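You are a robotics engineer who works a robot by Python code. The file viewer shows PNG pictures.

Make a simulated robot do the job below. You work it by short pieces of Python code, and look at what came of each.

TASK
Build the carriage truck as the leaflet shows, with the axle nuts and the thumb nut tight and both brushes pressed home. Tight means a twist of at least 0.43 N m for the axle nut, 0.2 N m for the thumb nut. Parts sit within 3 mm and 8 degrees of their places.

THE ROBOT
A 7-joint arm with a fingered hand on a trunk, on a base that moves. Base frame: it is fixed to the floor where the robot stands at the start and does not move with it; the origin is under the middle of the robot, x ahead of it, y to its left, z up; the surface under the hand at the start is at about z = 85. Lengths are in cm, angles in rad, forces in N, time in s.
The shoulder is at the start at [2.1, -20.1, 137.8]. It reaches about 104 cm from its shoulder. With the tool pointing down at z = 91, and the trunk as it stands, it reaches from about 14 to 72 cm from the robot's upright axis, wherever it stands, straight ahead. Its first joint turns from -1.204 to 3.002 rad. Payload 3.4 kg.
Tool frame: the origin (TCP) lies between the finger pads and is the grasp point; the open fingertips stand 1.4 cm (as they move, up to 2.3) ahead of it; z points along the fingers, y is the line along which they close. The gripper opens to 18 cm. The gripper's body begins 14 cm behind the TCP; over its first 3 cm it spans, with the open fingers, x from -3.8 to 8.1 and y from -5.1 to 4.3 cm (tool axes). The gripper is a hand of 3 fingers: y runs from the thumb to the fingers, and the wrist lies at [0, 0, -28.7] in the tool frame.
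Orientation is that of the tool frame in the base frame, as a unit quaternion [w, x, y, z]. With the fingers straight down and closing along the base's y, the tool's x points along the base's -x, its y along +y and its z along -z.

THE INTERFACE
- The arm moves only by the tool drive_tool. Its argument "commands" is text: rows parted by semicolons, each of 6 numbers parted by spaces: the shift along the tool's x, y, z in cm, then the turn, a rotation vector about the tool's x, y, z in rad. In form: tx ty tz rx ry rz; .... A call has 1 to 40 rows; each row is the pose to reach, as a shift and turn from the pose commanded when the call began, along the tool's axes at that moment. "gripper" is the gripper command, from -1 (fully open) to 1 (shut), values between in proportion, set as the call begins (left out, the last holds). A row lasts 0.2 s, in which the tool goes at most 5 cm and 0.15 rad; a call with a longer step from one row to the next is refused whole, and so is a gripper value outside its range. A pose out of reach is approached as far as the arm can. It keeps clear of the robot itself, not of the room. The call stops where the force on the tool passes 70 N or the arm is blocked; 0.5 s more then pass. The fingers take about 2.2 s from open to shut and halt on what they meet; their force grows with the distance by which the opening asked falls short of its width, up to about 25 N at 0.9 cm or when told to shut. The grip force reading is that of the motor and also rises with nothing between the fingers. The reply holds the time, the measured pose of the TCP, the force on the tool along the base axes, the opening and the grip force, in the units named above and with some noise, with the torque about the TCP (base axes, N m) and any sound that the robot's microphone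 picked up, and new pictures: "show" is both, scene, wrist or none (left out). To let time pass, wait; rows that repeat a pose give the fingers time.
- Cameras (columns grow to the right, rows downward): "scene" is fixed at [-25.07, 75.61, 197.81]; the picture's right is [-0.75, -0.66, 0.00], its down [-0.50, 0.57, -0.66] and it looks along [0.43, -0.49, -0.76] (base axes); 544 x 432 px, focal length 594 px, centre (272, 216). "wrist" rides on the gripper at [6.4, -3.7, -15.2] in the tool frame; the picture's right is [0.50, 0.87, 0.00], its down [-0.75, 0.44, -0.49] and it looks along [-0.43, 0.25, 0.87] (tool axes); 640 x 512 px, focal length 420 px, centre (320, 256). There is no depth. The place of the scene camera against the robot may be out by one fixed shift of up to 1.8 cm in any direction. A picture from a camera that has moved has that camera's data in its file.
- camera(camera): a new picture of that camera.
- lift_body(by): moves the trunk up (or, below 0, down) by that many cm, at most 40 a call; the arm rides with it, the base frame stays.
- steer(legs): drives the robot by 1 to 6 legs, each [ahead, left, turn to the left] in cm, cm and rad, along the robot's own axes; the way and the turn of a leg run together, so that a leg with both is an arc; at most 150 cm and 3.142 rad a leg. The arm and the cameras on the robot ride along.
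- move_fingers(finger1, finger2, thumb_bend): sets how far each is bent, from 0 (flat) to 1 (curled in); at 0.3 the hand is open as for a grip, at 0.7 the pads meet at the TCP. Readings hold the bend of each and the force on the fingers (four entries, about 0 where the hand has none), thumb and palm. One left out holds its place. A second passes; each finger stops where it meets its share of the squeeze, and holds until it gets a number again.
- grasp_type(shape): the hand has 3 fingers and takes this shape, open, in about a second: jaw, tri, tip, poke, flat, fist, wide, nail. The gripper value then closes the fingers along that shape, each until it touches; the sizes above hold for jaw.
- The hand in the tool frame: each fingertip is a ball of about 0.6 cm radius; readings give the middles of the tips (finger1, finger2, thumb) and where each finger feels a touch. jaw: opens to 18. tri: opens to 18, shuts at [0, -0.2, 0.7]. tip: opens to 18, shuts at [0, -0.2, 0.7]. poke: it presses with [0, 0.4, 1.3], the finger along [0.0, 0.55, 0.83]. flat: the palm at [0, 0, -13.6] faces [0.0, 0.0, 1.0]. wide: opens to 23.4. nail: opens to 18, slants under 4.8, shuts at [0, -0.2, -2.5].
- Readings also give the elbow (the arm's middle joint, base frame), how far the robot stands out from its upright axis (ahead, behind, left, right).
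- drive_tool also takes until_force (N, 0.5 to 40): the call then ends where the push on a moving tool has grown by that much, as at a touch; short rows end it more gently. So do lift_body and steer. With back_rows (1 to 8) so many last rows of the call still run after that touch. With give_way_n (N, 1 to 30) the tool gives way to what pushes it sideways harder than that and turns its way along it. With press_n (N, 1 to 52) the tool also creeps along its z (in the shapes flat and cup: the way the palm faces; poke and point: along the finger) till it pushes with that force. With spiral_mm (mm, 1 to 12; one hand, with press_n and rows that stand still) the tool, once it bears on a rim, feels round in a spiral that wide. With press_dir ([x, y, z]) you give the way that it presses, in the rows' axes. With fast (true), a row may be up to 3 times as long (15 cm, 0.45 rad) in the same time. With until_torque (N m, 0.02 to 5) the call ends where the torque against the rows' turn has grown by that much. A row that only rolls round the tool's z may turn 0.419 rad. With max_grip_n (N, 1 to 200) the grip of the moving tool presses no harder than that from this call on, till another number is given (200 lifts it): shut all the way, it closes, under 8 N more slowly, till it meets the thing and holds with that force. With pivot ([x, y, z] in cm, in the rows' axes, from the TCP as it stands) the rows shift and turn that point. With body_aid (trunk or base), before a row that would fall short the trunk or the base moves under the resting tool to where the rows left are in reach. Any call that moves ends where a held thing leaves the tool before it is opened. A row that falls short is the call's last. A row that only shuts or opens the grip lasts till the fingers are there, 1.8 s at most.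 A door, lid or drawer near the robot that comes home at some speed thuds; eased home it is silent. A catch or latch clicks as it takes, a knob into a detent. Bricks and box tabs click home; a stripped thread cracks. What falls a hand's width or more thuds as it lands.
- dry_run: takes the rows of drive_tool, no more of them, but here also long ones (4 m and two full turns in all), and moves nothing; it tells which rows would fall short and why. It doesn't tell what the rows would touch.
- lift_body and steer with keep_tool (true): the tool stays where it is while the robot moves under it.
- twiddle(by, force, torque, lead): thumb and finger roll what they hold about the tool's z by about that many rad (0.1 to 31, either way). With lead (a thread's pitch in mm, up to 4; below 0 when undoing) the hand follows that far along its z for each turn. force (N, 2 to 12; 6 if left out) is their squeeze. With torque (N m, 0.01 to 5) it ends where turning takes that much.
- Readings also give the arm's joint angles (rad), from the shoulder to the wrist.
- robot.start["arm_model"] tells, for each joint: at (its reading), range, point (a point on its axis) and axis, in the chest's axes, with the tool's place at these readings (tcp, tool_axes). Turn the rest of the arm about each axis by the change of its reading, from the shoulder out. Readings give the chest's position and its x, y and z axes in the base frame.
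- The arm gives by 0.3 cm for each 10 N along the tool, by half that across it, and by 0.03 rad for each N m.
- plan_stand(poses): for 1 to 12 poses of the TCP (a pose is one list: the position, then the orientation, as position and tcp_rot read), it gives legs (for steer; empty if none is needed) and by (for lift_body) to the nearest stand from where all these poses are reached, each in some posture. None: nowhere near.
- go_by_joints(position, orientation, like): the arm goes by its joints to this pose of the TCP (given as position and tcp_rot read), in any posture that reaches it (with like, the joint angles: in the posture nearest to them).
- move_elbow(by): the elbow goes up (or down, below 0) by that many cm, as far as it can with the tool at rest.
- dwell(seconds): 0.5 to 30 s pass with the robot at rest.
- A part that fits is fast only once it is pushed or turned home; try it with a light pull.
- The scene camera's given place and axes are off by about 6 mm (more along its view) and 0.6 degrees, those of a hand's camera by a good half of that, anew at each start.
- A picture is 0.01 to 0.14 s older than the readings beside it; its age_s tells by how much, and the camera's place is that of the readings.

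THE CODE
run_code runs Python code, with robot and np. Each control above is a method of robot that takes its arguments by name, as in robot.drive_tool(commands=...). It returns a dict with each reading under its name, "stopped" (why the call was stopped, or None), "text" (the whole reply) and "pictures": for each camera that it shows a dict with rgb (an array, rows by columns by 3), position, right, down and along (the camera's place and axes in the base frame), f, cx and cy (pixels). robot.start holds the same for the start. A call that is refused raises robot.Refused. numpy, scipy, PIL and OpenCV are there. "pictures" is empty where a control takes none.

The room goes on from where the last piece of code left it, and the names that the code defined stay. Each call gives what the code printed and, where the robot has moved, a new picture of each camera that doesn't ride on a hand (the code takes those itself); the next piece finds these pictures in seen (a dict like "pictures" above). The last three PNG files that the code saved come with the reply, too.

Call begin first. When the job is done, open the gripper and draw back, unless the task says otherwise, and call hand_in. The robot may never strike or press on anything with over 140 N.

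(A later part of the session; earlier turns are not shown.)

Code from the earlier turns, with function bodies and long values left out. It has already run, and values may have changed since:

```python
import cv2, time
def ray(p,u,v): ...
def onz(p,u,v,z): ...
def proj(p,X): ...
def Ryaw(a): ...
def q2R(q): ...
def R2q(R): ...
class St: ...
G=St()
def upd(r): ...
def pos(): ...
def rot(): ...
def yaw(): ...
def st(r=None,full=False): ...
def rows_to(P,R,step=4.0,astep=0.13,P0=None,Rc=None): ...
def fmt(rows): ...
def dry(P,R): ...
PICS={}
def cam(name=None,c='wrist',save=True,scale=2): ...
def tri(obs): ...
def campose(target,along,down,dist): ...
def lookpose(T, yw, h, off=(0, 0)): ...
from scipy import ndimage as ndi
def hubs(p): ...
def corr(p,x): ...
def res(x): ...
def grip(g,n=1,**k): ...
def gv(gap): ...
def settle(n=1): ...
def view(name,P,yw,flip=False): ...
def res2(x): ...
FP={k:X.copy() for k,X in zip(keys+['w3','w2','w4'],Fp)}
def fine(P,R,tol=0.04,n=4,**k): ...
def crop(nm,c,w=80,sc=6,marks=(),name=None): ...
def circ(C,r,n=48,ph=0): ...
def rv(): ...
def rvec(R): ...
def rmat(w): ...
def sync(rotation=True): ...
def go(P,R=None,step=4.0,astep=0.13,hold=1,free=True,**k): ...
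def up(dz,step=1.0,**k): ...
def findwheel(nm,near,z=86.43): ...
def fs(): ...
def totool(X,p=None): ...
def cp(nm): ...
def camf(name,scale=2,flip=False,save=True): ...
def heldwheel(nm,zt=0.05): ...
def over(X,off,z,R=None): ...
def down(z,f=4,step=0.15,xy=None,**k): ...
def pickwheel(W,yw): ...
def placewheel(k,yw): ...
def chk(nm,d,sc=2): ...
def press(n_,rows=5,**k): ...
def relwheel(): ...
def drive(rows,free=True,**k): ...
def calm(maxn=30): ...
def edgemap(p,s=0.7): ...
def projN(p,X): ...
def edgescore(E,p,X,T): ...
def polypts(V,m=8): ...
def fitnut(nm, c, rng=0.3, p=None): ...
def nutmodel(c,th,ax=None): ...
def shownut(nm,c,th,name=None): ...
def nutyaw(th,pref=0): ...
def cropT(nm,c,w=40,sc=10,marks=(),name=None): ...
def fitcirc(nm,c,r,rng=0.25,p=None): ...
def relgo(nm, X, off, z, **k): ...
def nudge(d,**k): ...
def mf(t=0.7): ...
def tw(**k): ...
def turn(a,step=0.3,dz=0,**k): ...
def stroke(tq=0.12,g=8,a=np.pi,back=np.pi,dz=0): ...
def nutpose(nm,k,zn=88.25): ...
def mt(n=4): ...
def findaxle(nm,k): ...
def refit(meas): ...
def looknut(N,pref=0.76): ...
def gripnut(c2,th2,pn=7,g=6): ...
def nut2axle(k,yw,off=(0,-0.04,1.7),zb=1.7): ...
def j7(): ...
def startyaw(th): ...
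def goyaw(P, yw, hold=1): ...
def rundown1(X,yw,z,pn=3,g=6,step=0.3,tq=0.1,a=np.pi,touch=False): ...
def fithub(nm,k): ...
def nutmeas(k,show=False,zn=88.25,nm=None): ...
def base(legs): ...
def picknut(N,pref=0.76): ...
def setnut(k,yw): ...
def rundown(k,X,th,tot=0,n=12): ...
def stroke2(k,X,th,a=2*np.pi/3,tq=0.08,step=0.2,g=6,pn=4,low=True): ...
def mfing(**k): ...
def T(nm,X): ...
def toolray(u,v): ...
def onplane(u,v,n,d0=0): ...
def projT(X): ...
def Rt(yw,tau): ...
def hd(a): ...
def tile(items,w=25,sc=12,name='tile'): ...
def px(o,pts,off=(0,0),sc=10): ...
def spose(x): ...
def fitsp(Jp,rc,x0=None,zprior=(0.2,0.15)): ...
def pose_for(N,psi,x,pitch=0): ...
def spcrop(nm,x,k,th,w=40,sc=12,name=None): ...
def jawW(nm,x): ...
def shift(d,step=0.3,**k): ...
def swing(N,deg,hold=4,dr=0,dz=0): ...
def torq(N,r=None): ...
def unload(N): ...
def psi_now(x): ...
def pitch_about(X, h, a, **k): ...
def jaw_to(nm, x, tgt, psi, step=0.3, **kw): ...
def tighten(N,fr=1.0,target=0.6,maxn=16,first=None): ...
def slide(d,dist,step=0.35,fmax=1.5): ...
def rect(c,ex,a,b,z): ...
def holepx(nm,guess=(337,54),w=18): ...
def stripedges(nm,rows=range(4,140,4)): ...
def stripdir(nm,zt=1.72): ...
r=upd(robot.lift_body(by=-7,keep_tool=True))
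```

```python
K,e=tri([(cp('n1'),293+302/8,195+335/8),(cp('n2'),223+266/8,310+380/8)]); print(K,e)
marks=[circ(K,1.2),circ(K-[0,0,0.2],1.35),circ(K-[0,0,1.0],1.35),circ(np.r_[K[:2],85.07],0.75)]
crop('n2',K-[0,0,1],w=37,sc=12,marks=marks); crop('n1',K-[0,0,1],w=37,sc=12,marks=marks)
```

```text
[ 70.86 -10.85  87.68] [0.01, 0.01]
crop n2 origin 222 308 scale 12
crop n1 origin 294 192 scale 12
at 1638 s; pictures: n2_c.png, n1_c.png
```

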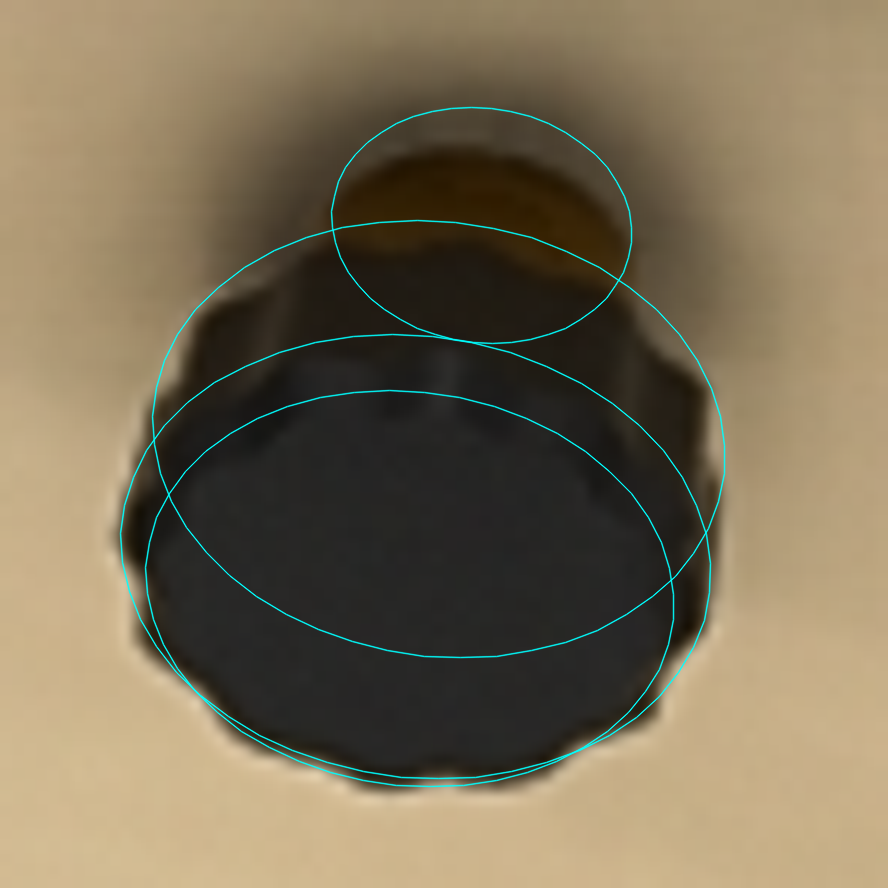

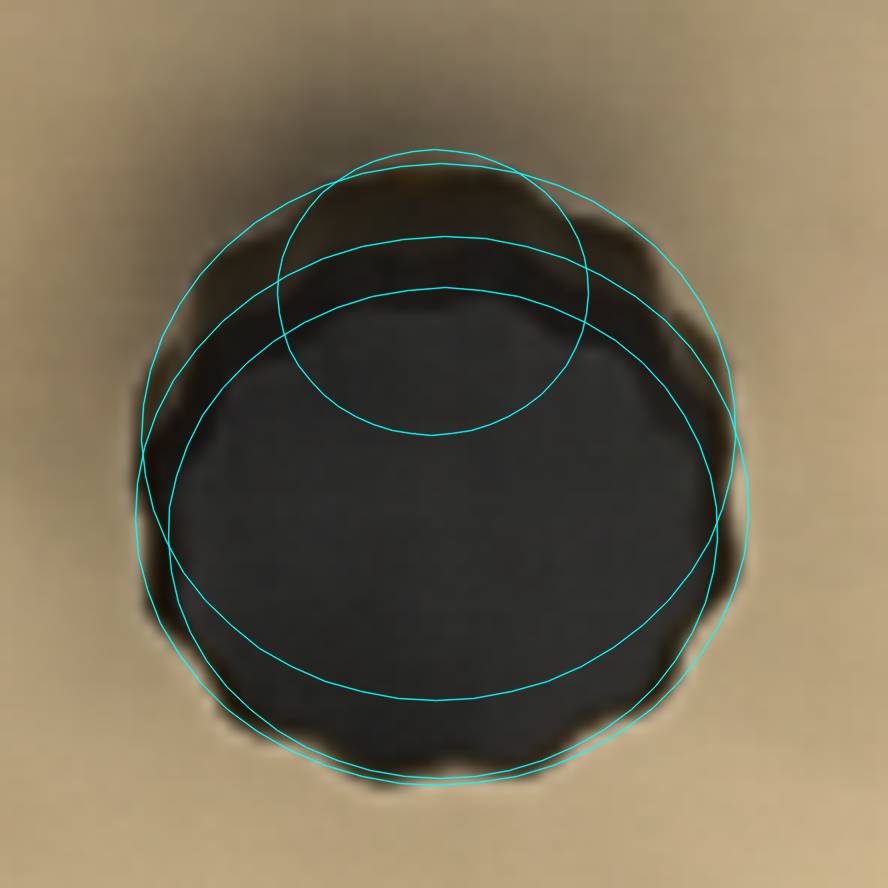

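```python
grip(gv(4.4),2)
go([K[0],K[1],90.3],0.0,step=1.5,hold=2); settle(); st()
camf('n3',2,save=False)
def fitknob(nm,c,r=1.17):
    p=cp(nm); E=edgemap(PICS[nm]); g=ndi.gaussian_filter(PICS[nm]['rgb'].astype(float).mean(2),0.6)
    # silhouette of the dark knob: two circles (upper and lower crest rims)
    t=np.linspace(0,2*np.pi,48,endpoint=False); U=np.stack([np.cos(t),np.sin(t),0*t],1)
    v=np.array(c,float)-p['position']; v[2]=0; v/=np.linalg.norm(v); far=U@v>0
    def f(x):
        C=np.array([x[0],x[1],c[2]])+np.where(far,-0.17,-1.0)[:,None]*[0,0,1]
        a=projN(p,C+U*1.2); b=projN(p,C+U*1.45)
        d=ndi.map_coordinates(g,[b[:,1]-.5,b[:,0]-.5],order=1)-ndi.map_coordinates(g,[a[:,1]-.5,a[:,0]-.5],order=1); return -np.mean(np.sqrt(np.clip(d,0,None)))
    b=min([(f([c[0]+dx,c[1]+dy]),c[0]+dx,c[1]+dy) for dx in np.arange(-.5,.51,.04) for dy in np.arange(-.5,.51,.04)])
    return np.array([b[1],b[2],c[2]])
K2=fitknob('n3',[K[0],K[1],87.55]); print(K2)
crop('n3',K2,w=45,sc=10,marks=[circ(K2,1.2),circ(K2-[0,0,1.0],1.35)])
relgo('n3',K2,[0,0,0],87.1,step=0.3,hold=1,until_force=3); st()
down(86.0,f=3,step=0.1); print(mf(),pos()); fs()
```

```text
t 1641.2 p [70.74, -10.77, 90.26] yaw -0.000 z [-0.002, -0.002, -1.0] F [0.1, 0.6, 0.0] T [-0.01, -0.01, -0.02] gap 4.26 gf 0.1 stop None
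[ 71.04 -10.75  87.55]
crop n3 origin 277 165 scale 10
t 1644.7 p [71.05, -10.88, 87.3] yaw -0.000 z [-0.002, -0.002, -1.0] F [0.3, 0.3, -0.8] T [0.02, -0.03, -0.03] gap 4.26 gf 0.0 stop None
STOPPED stopped in row 11: the force on the tool changed by as much as was asked; the commanded pose now lies on the row's line, as far along as the tool got
t 1647.3 p [71.06, -10.9, 86.46] yaw -0.000 z [-0.002, -0.002, -1.0] F [0.5, -1.3, 0.7] T [0.02, -0.04, 0.02] gap 4.32 gf 0.1 stop stopped in row 11: the force on the tool changed by as much as was asked; the commanded pose now lies on the row's line, as far along as the tool got
[0.15 0.03 1.57] [ 71.05 -10.9   86.45]
   tips [[2.43, 1.43, 0.75], [-2.46, 1.55, 0.72], [-0.08, -2.86, 0.66]] ff [0.7, 0.4, 0.0, 0.1, 0.0, 0.0] gap 4.4 gf 0.0 {'mean force': [0.15, 0.03, 1.57], 'touch': [[2.32, 1.51, 1.48], [-2.6, 1.37, 1.41], None]}
at 1648 s; pictures: scene, n3_c.png
```

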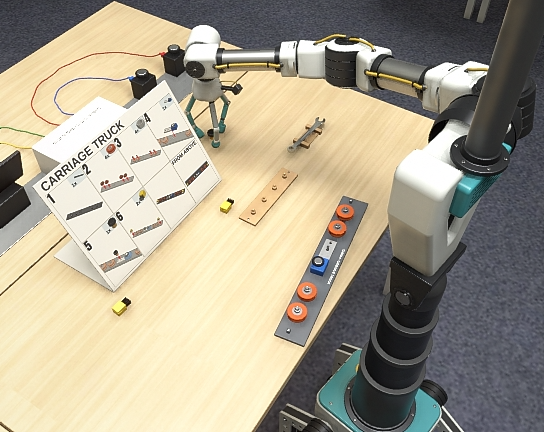

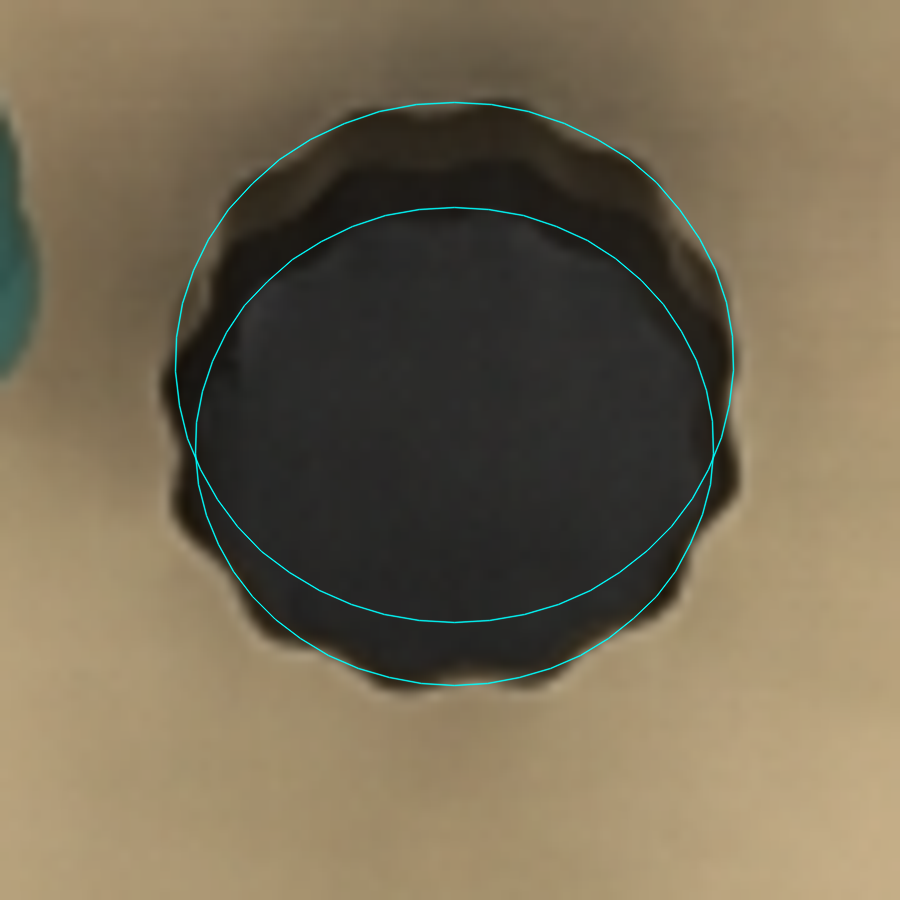

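```python
shift([0,0,1.2],hold=2); grip(gv(3.3),2); settle(); st(); fs()
camf('n4',2,save=False); K3=fitknob('n4',K2); print(K3,T('n4',K3))
grip(gv(1.2),5,max_grip_n=7); settle(); fs(); st()
camf('n5',2); K4=fitknob('n5',K3); print(K4,T('n5',K4))
crop('n4',K3,w=45,sc=10,marks=[circ(K3,1.2),circ(K3-[0,0,1.0],1.35)])
crop('n5',K4,w=45,sc=10,marks=[circ(K4,1.2),circ(K4-[0,0,1.0],1.35)])
```

```text
t 1651.0 p [70.93, -10.77, 87.54] yaw -0.000 z [-0.002, -0.002, -1.0] F [-0.3, 0.1, 0.0] T [-0.02, -0.02, 0.01] gap 3.35 gf 0.1 stop None
   tips [[1.94, 1.14, 0.71], [-1.99, 1.19, 0.64], [-0.08, -2.28, 0.74]] ff [0.0, 0.0, 0.0, 0.0, 0.0, 0.0] gap 3.35 gf 0.1 {'mean force': [-0.15, 0.38, 0.47]}
[ 71.02 -10.81  87.55] [-0.06 -0.05  0.12]
   tips [[1.41, 0.91, 0.7], [-1.48, 0.91, 0.73], [-0.04, -1.65, 0.59]] ff [5.8, 5.7, 0.0, 0.1, 5.5, 0.1] gap 2.57 gf 6.3 {'mean force': [0.03, 0.01, -0.29], 'touch': [[1.23, 0.59, 0.68], [-1.09, 0.71, 0.73], [-0.01, -1.41, 0.61]]}
t 1653.0 p [70.93, -10.77, 87.53] yaw -0.000 z [-0.002, -0.002, -1.0] F [0.6, 0.7, 0.3] T [-0.02, 0.02, 0.02] gap 2.57 gf 6.3 stop None
[ 71.   -10.75  87.55] [-0.04  0.01  0.11]
crop n4 origin 278 185 scale 10
crop n5 origin 279 185 scale 10
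at 1653 s; pictures: scene, n5.png, n4_c.png, n5_c.png
```

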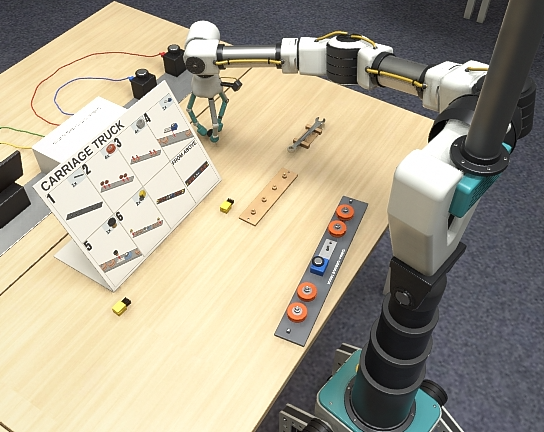

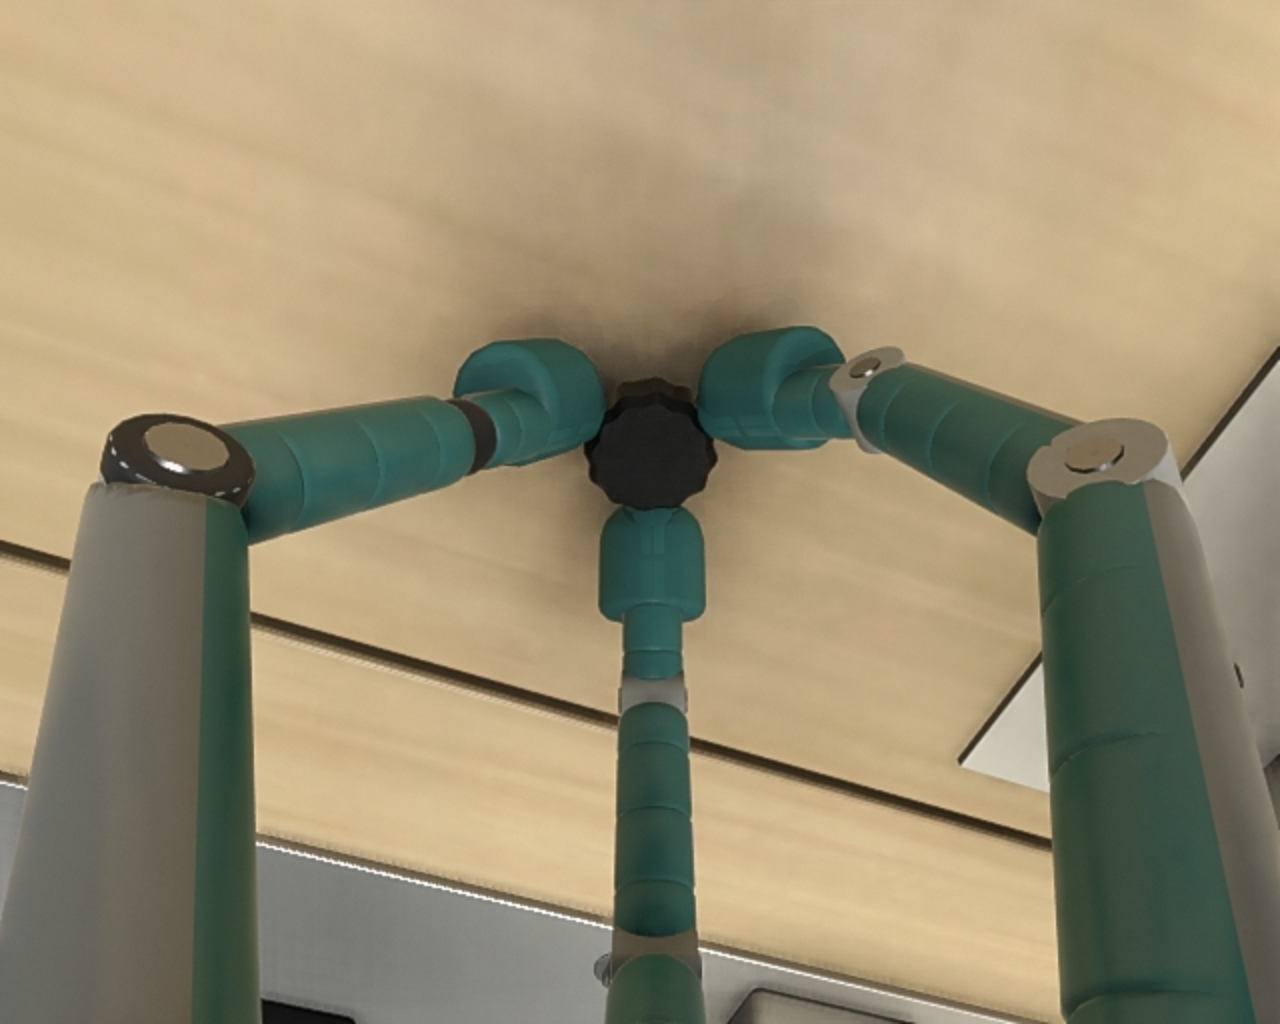

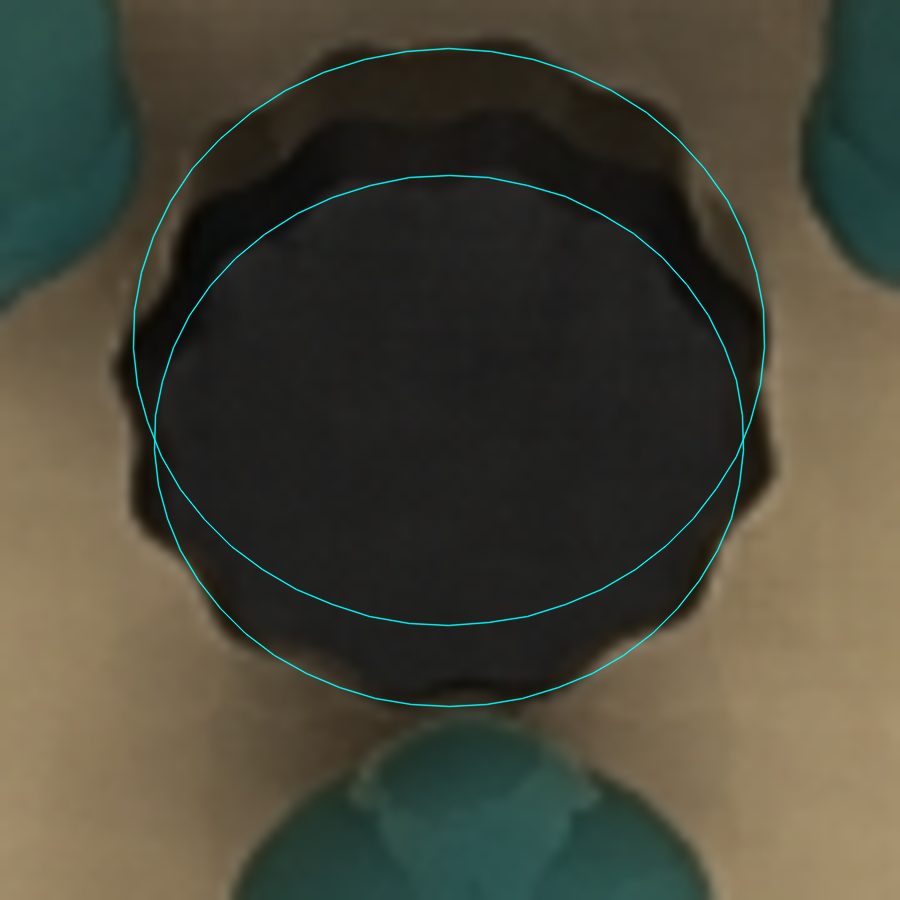

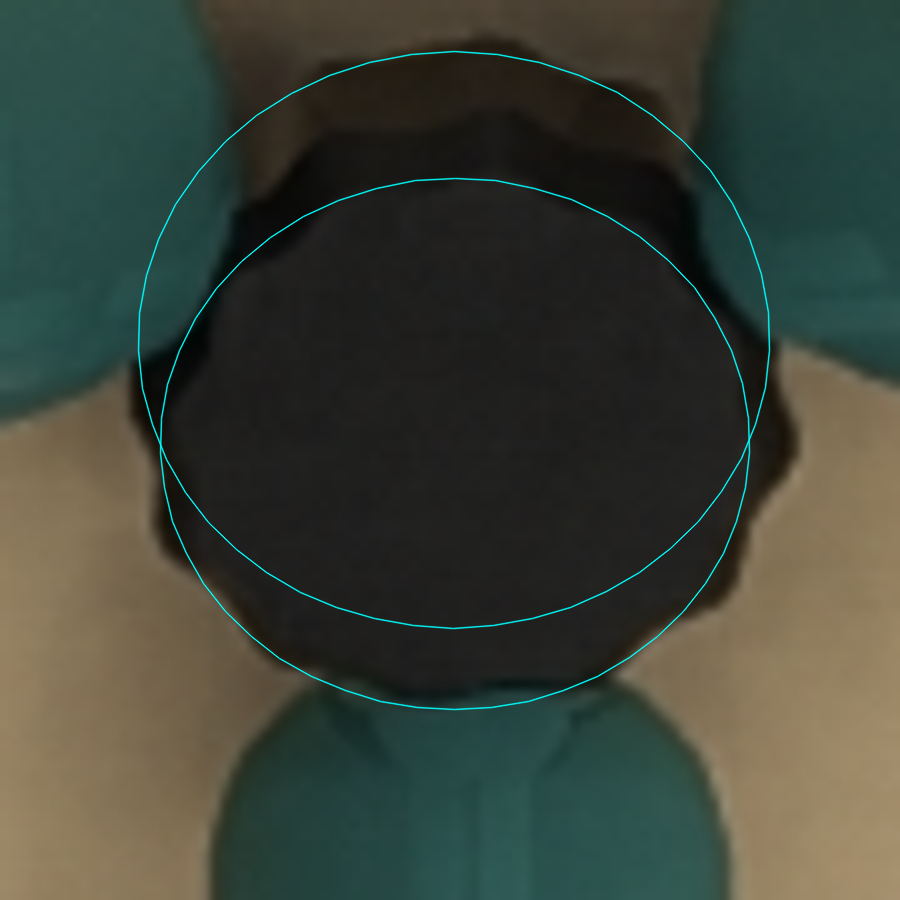

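```python
up(2,step=0.5); fs(); up(4,step=1)
go([58,-13,95],None,step=1.5); go([40,-8,95],None,step=1.5)
r=upd(robot.lift_body(by=7,keep_tool=True)); print(r['stopped']); calm()
r=upd(robot.steer(legs=[[-12,9.3,0],[-5,0,0]],keep_tool=True)); print(r['stopped']); calm(); st(); fs(); print(G.r['joint angles'])
S=FP['stud']
go([S[0]+2.0,S[1]+1.2,93.0],0.0,step=1.5,hold=2); settle(); st(); print(G.r['joint angles'])
camf('n6',2); crop('n6',S,w=45,sc=10,marks=[circ(S,0.21)])
```

```text
tips [[1.41, 0.91, 0.7], [-1.48, 0.91, 0.73], [0.07, -1.72, 0.56]] ff [5.6, 5.6, 0.0, 0.1, 5.7, 0.0] gap 2.58 gf 6.6 {'touch': [[1.22, 0.55, 0.72], [-1.1, 0.66, 0.7], [-0.01, -1.31, 0.64]]}
None
calm after 3 [-3.38, 2.5, -0.013] [-2.76, 1.66, 136.79]
None
calm after 3 [-20.42, 12.05, -0.011] [-19.73, 11.19, 137.14]
t 1675.8 p [39.91, -8.01, 94.88] yaw -0.000 z [-0.002, -0.004, -1.0] F [0.1, 0.2, 0.0] T [0.03, 0.01, -0.01] gap 2.62 gf 6.8 stop None
   tips [[1.41, 0.81, 0.58], [-1.6, 0.72, 0.75], [0.07, -1.72, 0.56]] ff [5.9, 5.2, 0.0, 0.0, 5.8, 0.1] gap 2.62 gf 6.8 {'mean force': [0.33, -0.25, -0.02], 'touch': [[1.18, 0.48, 0.52], [-1.19, 0.56, 0.73], [0.03, -1.43, 0.6]]}
[1.194, 0.689, -1.382, 1.677, 1.271, -1.55, -0.616]
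t 1679.3 p [23.25, 1.17, 93.14] yaw -0.000 z [-0.002, -0.004, -1.0] F [0.2, 0.3, -0.1] T [0.0, -0.01, -0.03] gap 2.75 gf 7.1 stop None
[1.058, 0.73, -1.45, 2.194, 1.126, -1.613, -0.148]
crop n6 origin 278 97 scale 10
at 1679 s; pictures: scene, n6.png, n6_c.png
```

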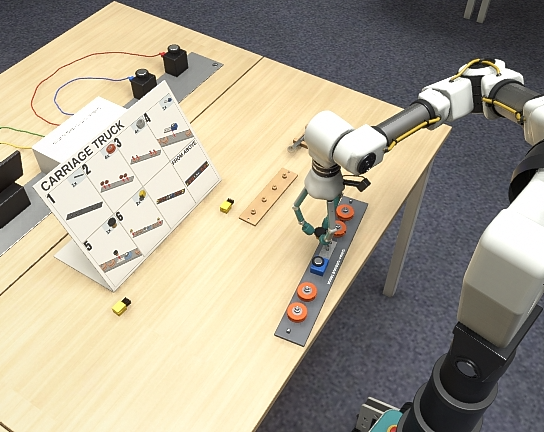

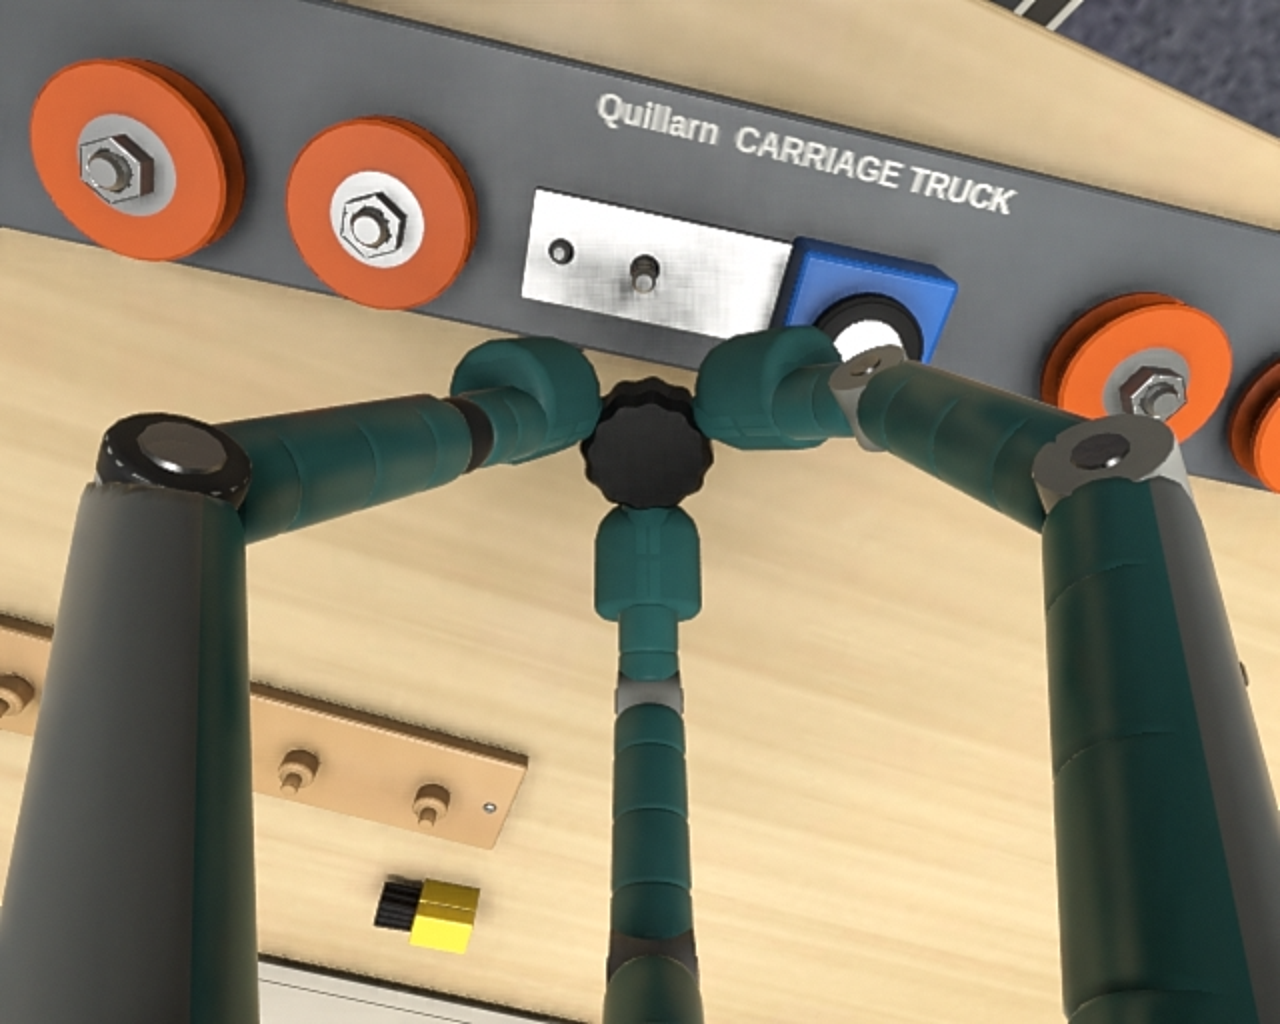

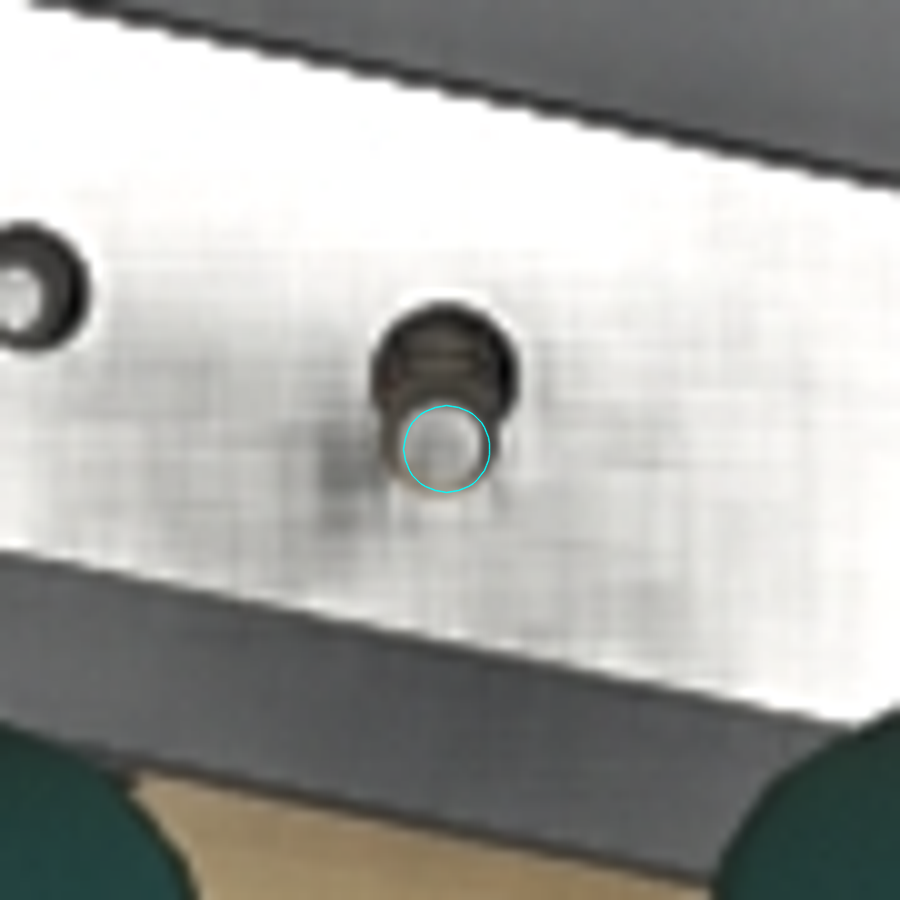

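```python
c=cp('n6'); S=onz(c,278+445/10,97+447/10,87.76); print(S)
p=PICS['n6']; Kt=fitknob('n6',p['eP']+p['eR']@[0,0,0.11]); kT=T('n6',Kt); print('knob in tool',kT)
def ortho(nm,C,z,w=3.0,res=0.03):
    g=np.arange(-w,w,res); X=np.stack(np.meshgrid(C[0]+g,C[1]+g),-1).reshape(-1,2); q=projN(cp(nm),np.c_[X,np.full(len(X),z)])
    im=PICS[nm]['rgb'].astype(np.float32).mean(2); return ndi.map_coordinates(im,[q[:,1]-.5,q[:,0]-.5],order=1).reshape(len(g),len(g)).astype(np.float32)
def drift(ref,nm,C,z,w=1.6,m=0.6,res=0.03):
    # where the patch at C (as seen in ref) appears in nm, minus C
    a=ortho(ref,C,z,w,res); b=ortho(nm,C,z,w+m,res); hp=lambda x:x-ndi.gaussian_filter(x,8)
    s=cv2.matchTemplate(hp(b),hp(a),cv2.TM_CCOEFF_NORMED); i,j=np.unravel_index(s.argmax(),s.shape); o=(s.shape[0]-1)/2
    return np.array([(j-o)*res,(i-o)*res,0]),s.max()
TX=onz(c,660/2,125/2,85.7); print(TX)
relgo('n6',S,kT,90.85,step=0.5,hold=2); settle(); st()
camf('n7',2); d,sc=drift('n6','n7',TX,85.7); p=PICS['n7']; Kt=fitknob('n7',p['eP']+p['eR']@kT); print(d,sc,'knob',Kt,'stud',S+d,'err',Kt-S-d)
```

```text
[21.38  0.05 87.76]
knob in tool [-0.02 -0.06  0.11]
[18.29 -1.31 85.7 ]
t 1682.2 p [21.33, 0.06, 90.97] yaw -0.000 z [-0.002, -0.004, -1.0] F [0.5, 0.4, -1.2] T [0.01, 0.0, 0.0] gap 2.63 gf 7.0 stop None
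[ 0.06 -0.03  0.  ] 0.87983805 knob [21.46  0.05 90.82] stud [21.44  0.02 87.76] err [0.02 0.04 3.06]
at 1682 s; pictures: scene, n7.png
```

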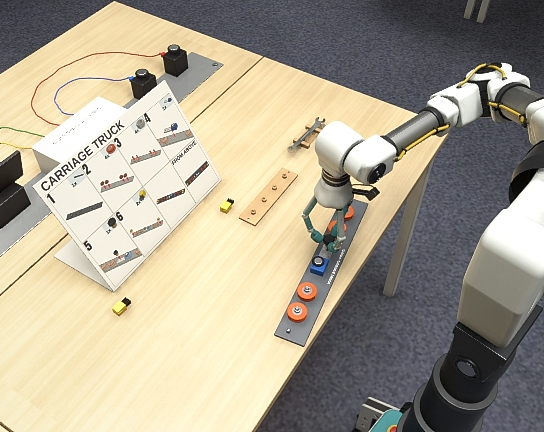

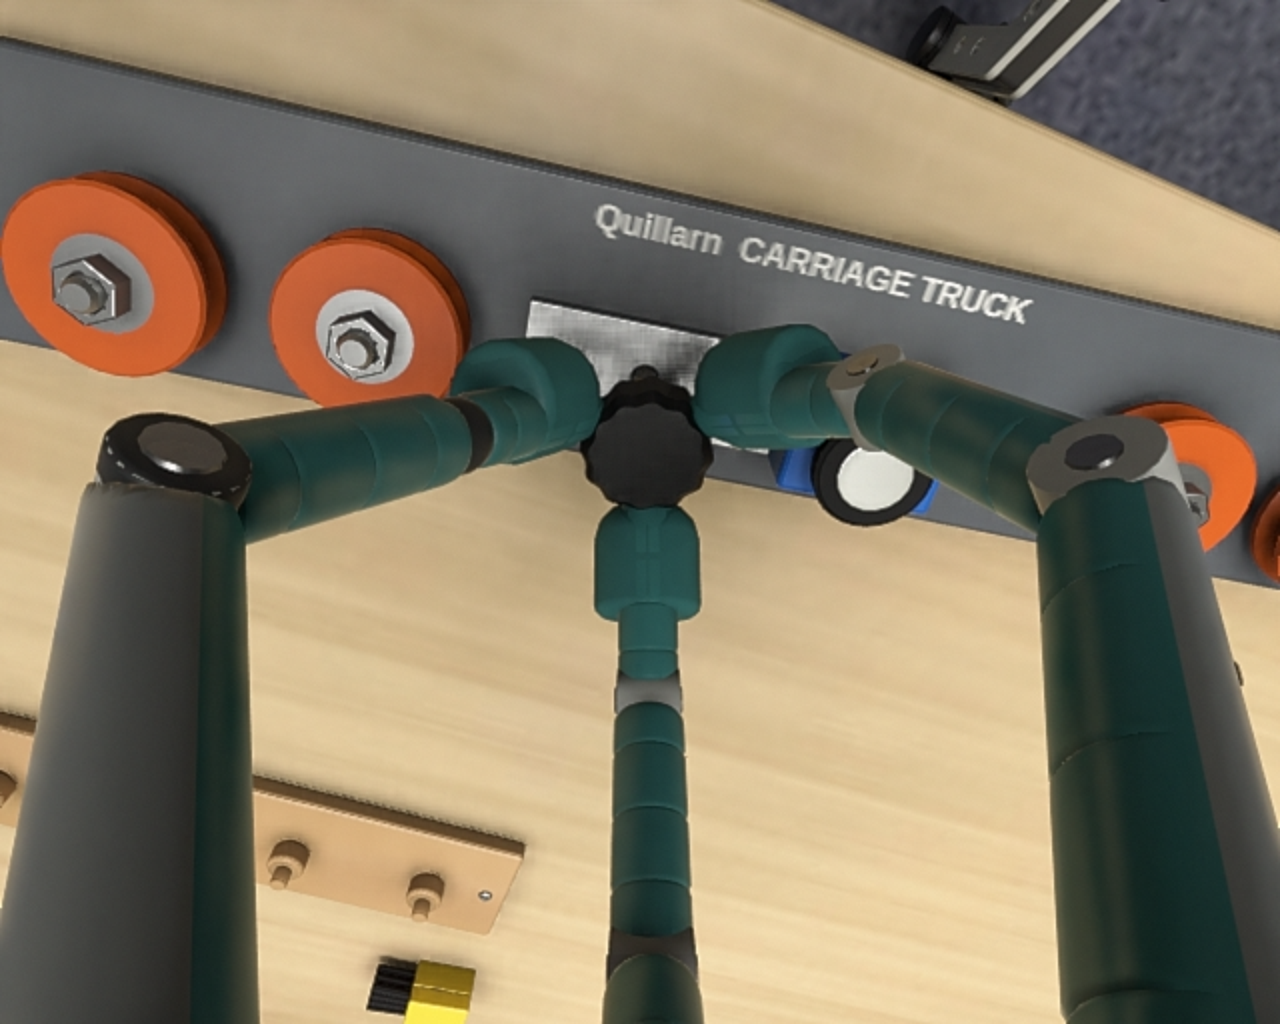

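```python
shift([-0.02,-0.03,-0.45],hold=2)
for i in range(16):
    r=shift([0,0,-0.13],hold=3); F=np.array(r['mean force']); print(pos(),F,r['wrist_torque'])
    if F[2]>1.5 or np.hypot(*F[:2])>2: break
fs(); camf('n8',2); d,sc=drift('n6','n8',TX,85.7); p=PICS['n8']; Kt=fitknob('n8',p['eP']+p['eR']@kT); print(d,sc,'knob',Kt,'err',Kt-S-d,T('n8',Kt))
```

```text
[21.51  0.18 90.22] [-0.34  0.09  0.04] [0.03, 0.02, -0.03]
[21.41  0.17 90.27] [-0.31 -0.16  0.01] [0.0, 0.0, 0.03]
[21.45  0.18 89.94] [-0.1  -0.12 -0.32] [0.01, -0.02, 0.0]
[21.39  0.11 89.83] [-0.03 -0.04 -0.22] [-0.05, 0.01, -0.01]
[21.34  0.17 89.75] [ 0.21 -0.09 -0.09] [0.0, 0.01, 0.01]
[21.38  0.18 89.63] [-0.08  0.08 -0.38] [0.02, -0.01, 0.02]
[21.36  0.19 89.47] [ 0.37 -0.87  0.37] [-0.05, -0.03, -0.01]
[21.39  0.23 89.26] [-0.08 -0.68 -0.27] [0.01, 0.01, 0.03]
[21.37  0.25 89.22] [ 0.32 -1.23  1.39] [0.01, 0.02, 0.04]
[21.36  0.25 89.22] [ 0.46 -1.48  2.18] [-0.05, 0.02, -0.03]
   tips [[1.47, 0.76, 0.65], [-1.43, 0.79, 0.7], [0.05, -1.7, 0.71]] ff [5.0, 5.7, 0.0, 0.1, 6.6, 0.0] gap 2.59 gf 6.6 {'mean force': [0.46, -1.48, 2.18], 'touch': [[1.14, 0.55, 0.72], [-1.18, 0.63, 0.68], [-0.03, -1.52, 0.69]]}
[0.03 0.06 0.  ] 0.84919065 knob [21.42  0.05 89.17] err [ 0.02 -0.06  1.41] [-0.08 -0.12  0.11]
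at 1692 s; pictures: scene, n8.png
```

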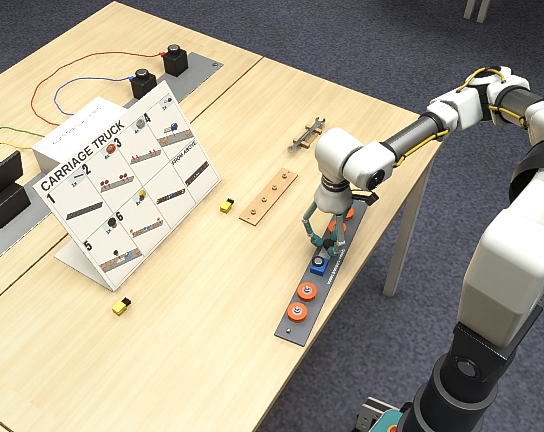

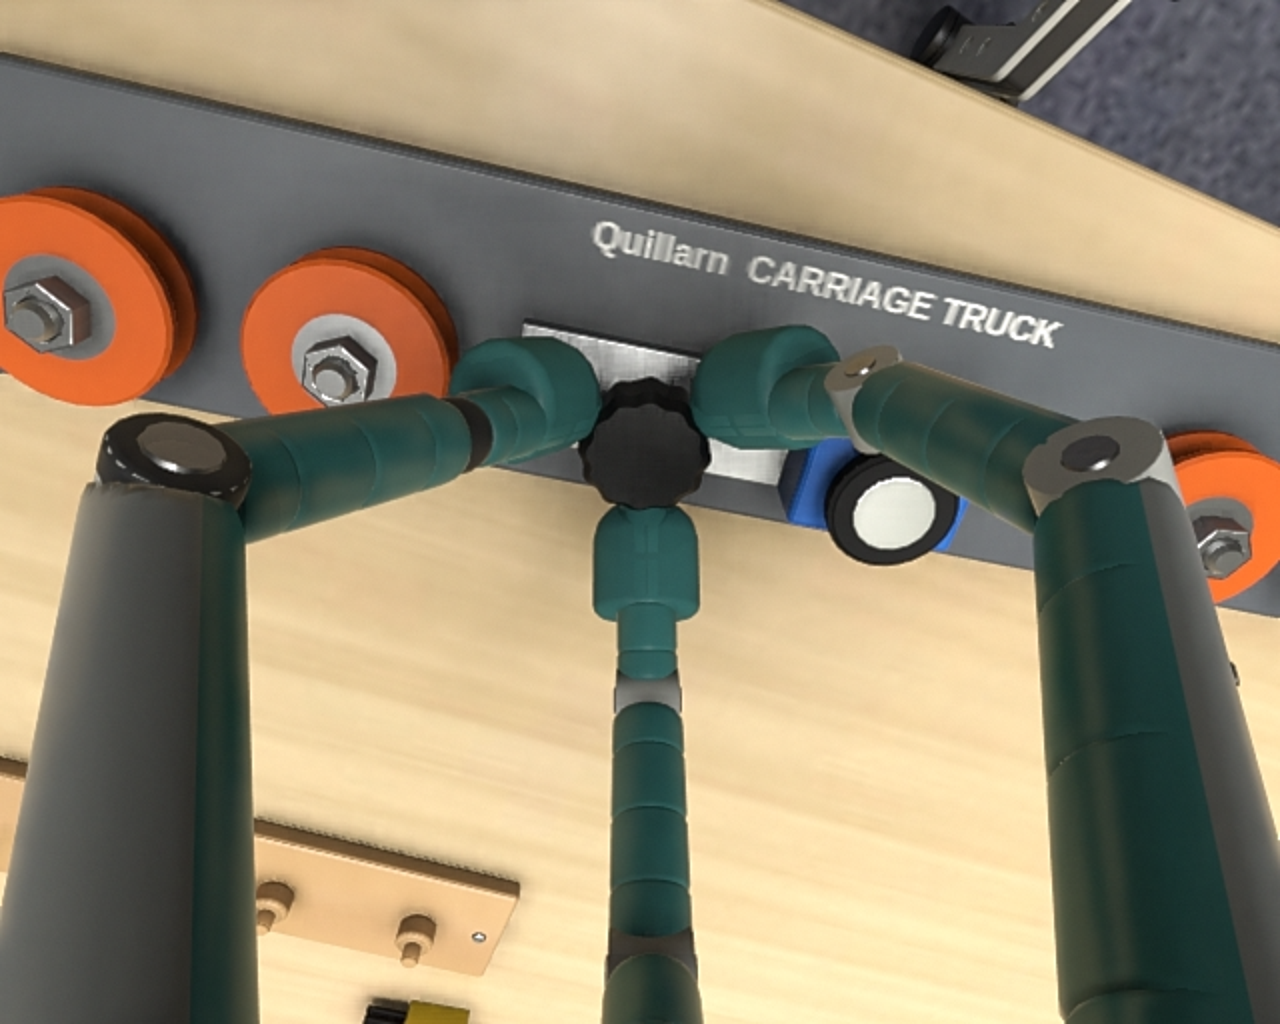

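```python
r=shift([0.02,-0.1,0],hold=3); print(r['mean force'])
d=turn(-2.3,step=0.25,press_n=2.5,until_torque=0.08); print(d); st(); fs(); print(j7())
tot=0
for i in range(3):
    d=turn(1.7,step=0.22,press_n=3,until_torque=0.08); tot+=d; print(round(d,2),round(tot,2),j7()); st(); fs()
    if G.r['stopped']: break
camf('n9',2)
```

```text
[-0.03, -1.05, 3.19]
-0.649197265313882
t 1694.6 p [21.51, 0.03, 89.27] yaw 0.649 z [-0.003, 0.003, -1.0] F [1.6, 1.0, 0.5] T [0.04, -0.01, -0.14] gap 2.61 gf 7.2 stop stopped in row 4: the torque grew by the amount asked; the commanded pose is now the measured one
   tips [[1.52, 1.01, 0.61], [-1.45, 0.8, 0.57], [0.06, -1.82, 0.55]] ff [7.5, 5.3, 0.0, 0.0, 6.8, 0.0] gap 2.61 gf 7.2 {'touch': [[1.2, 0.74, 0.53], [-1.07, 0.48, 0.67], [-0.01, -1.51, 0.61]]}
-0.785
1.69 1.69 0.817
t 1696.9 p [21.4, -0.03, 89.1] yaw -1.043 z [0.001, -0.003, -1.0] F [0.6, -0.4, 3.1] T [-0.02, -0.02, 0.03] gap 2.62 gf 7.0 stop None
   tips [[1.63, 0.8, 0.52], [-1.36, 0.87, 0.75], [0.0, -1.73, 0.57]] ff [6.1, 5.6, 0.0, 0.0, 6.1, 0.1] gap 2.62 gf 7.0 {'touch': [[1.22, 0.72, 0.64], [-1.18, 0.66, 0.64], [0.01, -1.26, 0.67]]}
1.7 3.39 2.365
t 1699.2 p [21.33, 0.06, 89.0] yaw -2.745 z [-0.002, 0.002, -1.0] F [0.9, -1.5, 2.7] T [0.01, -0.01, 0.01] gap 2.6 gf 7.0 stop None
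   tips [[1.45, 0.91, 0.59], [-1.48, 0.93, 0.61], [0.0, -1.73, 0.57]] ff [7.0, 5.9, 0.0, 0.1, 5.5, 0.0] gap 2.6 gf 7.0 {'touch': [[1.21, 0.74, 0.65], [-1.04, 0.75, 0.57], [0.0, -1.29, 0.61]]}
0.82 4.21 3.037
t 1700.5 p [21.32, 0.1, 88.97] yaw 2.722 z [-0.002, 0.002, -1.0] F [1.3, -1.5, 3.4] T [-0.04, -0.06, 0.05] gap 2.6 gf 6.7 stop None
   tips [[1.58, 0.78, 0.71], [-1.45, 0.91, 0.56], [0.0, -1.73, 0.57]] ff [6.8, 5.3, 0.0, 0.0, 6.3, 0.0] gap 2.6 gf 6.7 {'touch': [[1.16, 0.7, 0.58], [-1.11, 0.66, 0.6], [0.09, -1.32, 0.65]]}
at 1700 s; pictures: scene, n9.png
```

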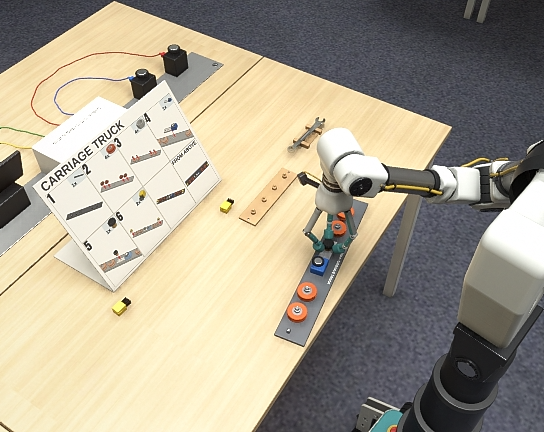

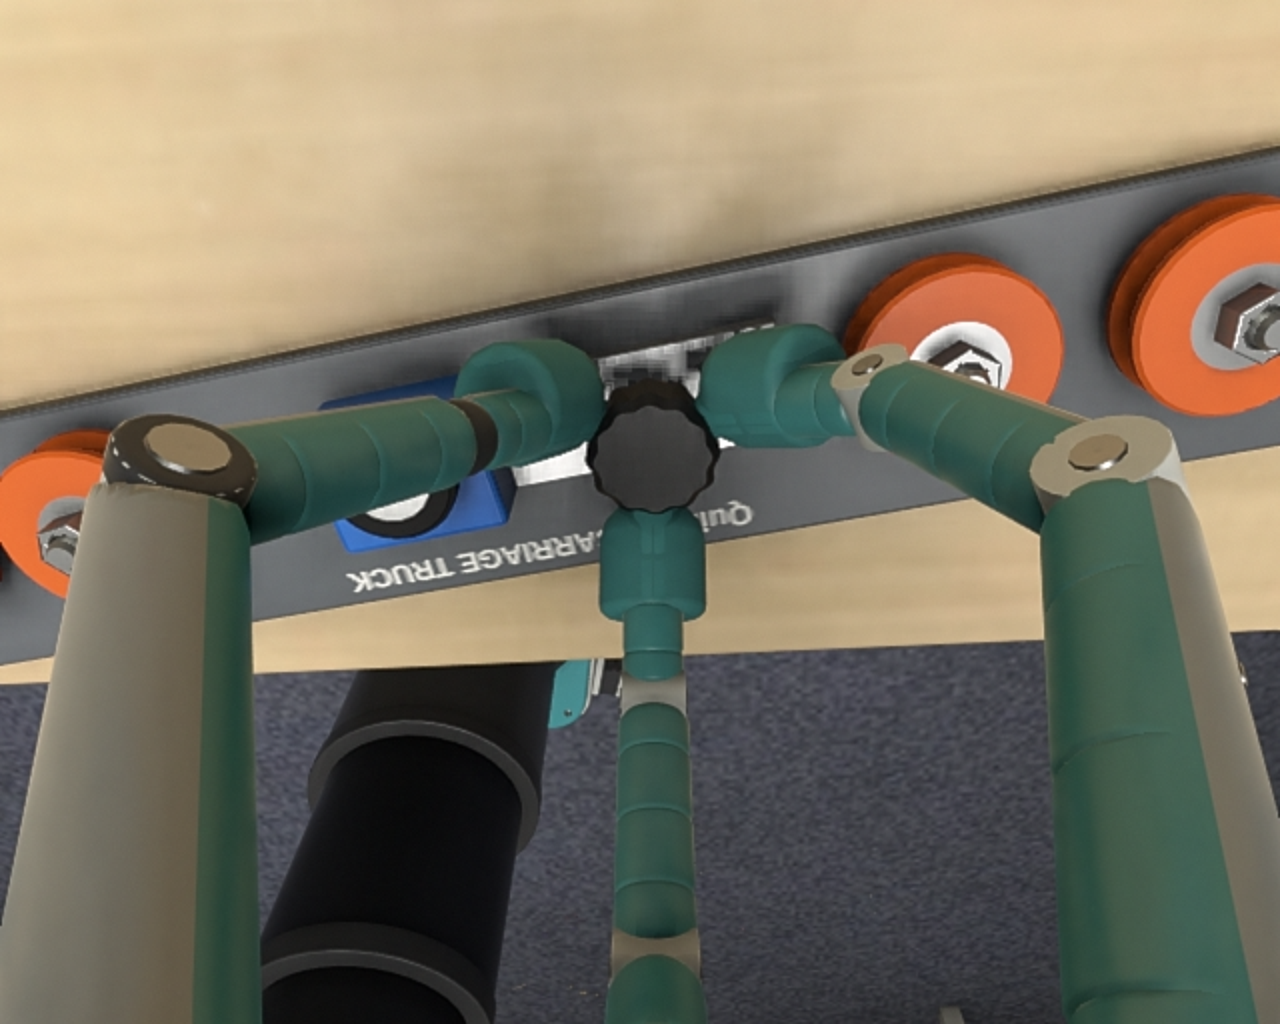

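```python
Sx=np.array([21.40,0.04])
def knobstroke(z,a=4.712,tq=0.08,step=0.25,g=7,pn=3,j0=-2.45):
    grip(gv(3.3),2); yrel=yaw()
    shift([0,0,1.0],step=0.5,hold=0)
    back=np.round((j7()-j0)/(np.pi/6))*np.pi/6
    turn(-back,step=0.4)
    go([Sx[0],Sx[1],z+0.5],yrel+back,step=0.5,hold=1); go([Sx[0],Sx[1],z],None,step=0.5,hold=1)
    r=grip(gv(1.2),5,max_grip_n=g); F0=np.array(r['mean force']); ff=np.array(r['finger forces'])[[0,1,4]]; z0=pos()[2]
    if ff.min()<2: print('poor grip'); fs(); return None,'poor'
    if np.hypot(*F0[:2])>1.5: nudge(np.r_[F0[:2]*0.03,0])
    j=j7(); D=0; s=None
    for part in (a/2,a/2):
        D+=turn(part,step=step,press_n=pn,until_torque=tq); s=G.r['stopped']
        if s: break
    print('turned %.2f j %.2f->%.2f z %.2f->%.2f'%(D,j,j7(),z0,pos()[2]),ff,F0,G.r['wrist_force'],G.r['wrist_torque'],s); return D,s
for i in range(2):
    d,s=knobstroke(88.95); 
    if d is None: break
    tot+=d
    if s: break
print(tot); fs(); camf('n10',2)
```

```text
turned 4.71 j -1.78->2.57 z 88.61->88.55 [4.6 4.7 5.3] [0.34 0.13 0.  ] [2.0, 3.2, 2.8] [0.06, -0.02, 0.03] None
turned 4.72 j -2.28->2.14 z 88.78->88.65 [5.  4.7 5.7] [ 0.27  0.36 -0.22] [1.3, -0.5, 2.2] [-0.01, 0.0, 0.06] None
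13.638902326893689
   tips [[1.55, 0.91, 0.63], [-1.53, 0.8, 0.58], [0.02, -1.73, 0.5]] ff [5.8, 5.3, 0.1, 0.0, 5.2, 0.0] gap 2.74 gf 7.1 {'touch': [[1.19, 0.65, 0.61], [-1.07, 0.58, 0.58], [-0.02, -1.47, 0.65]]}
at 1729 s; pictures: scene, n10.png
```

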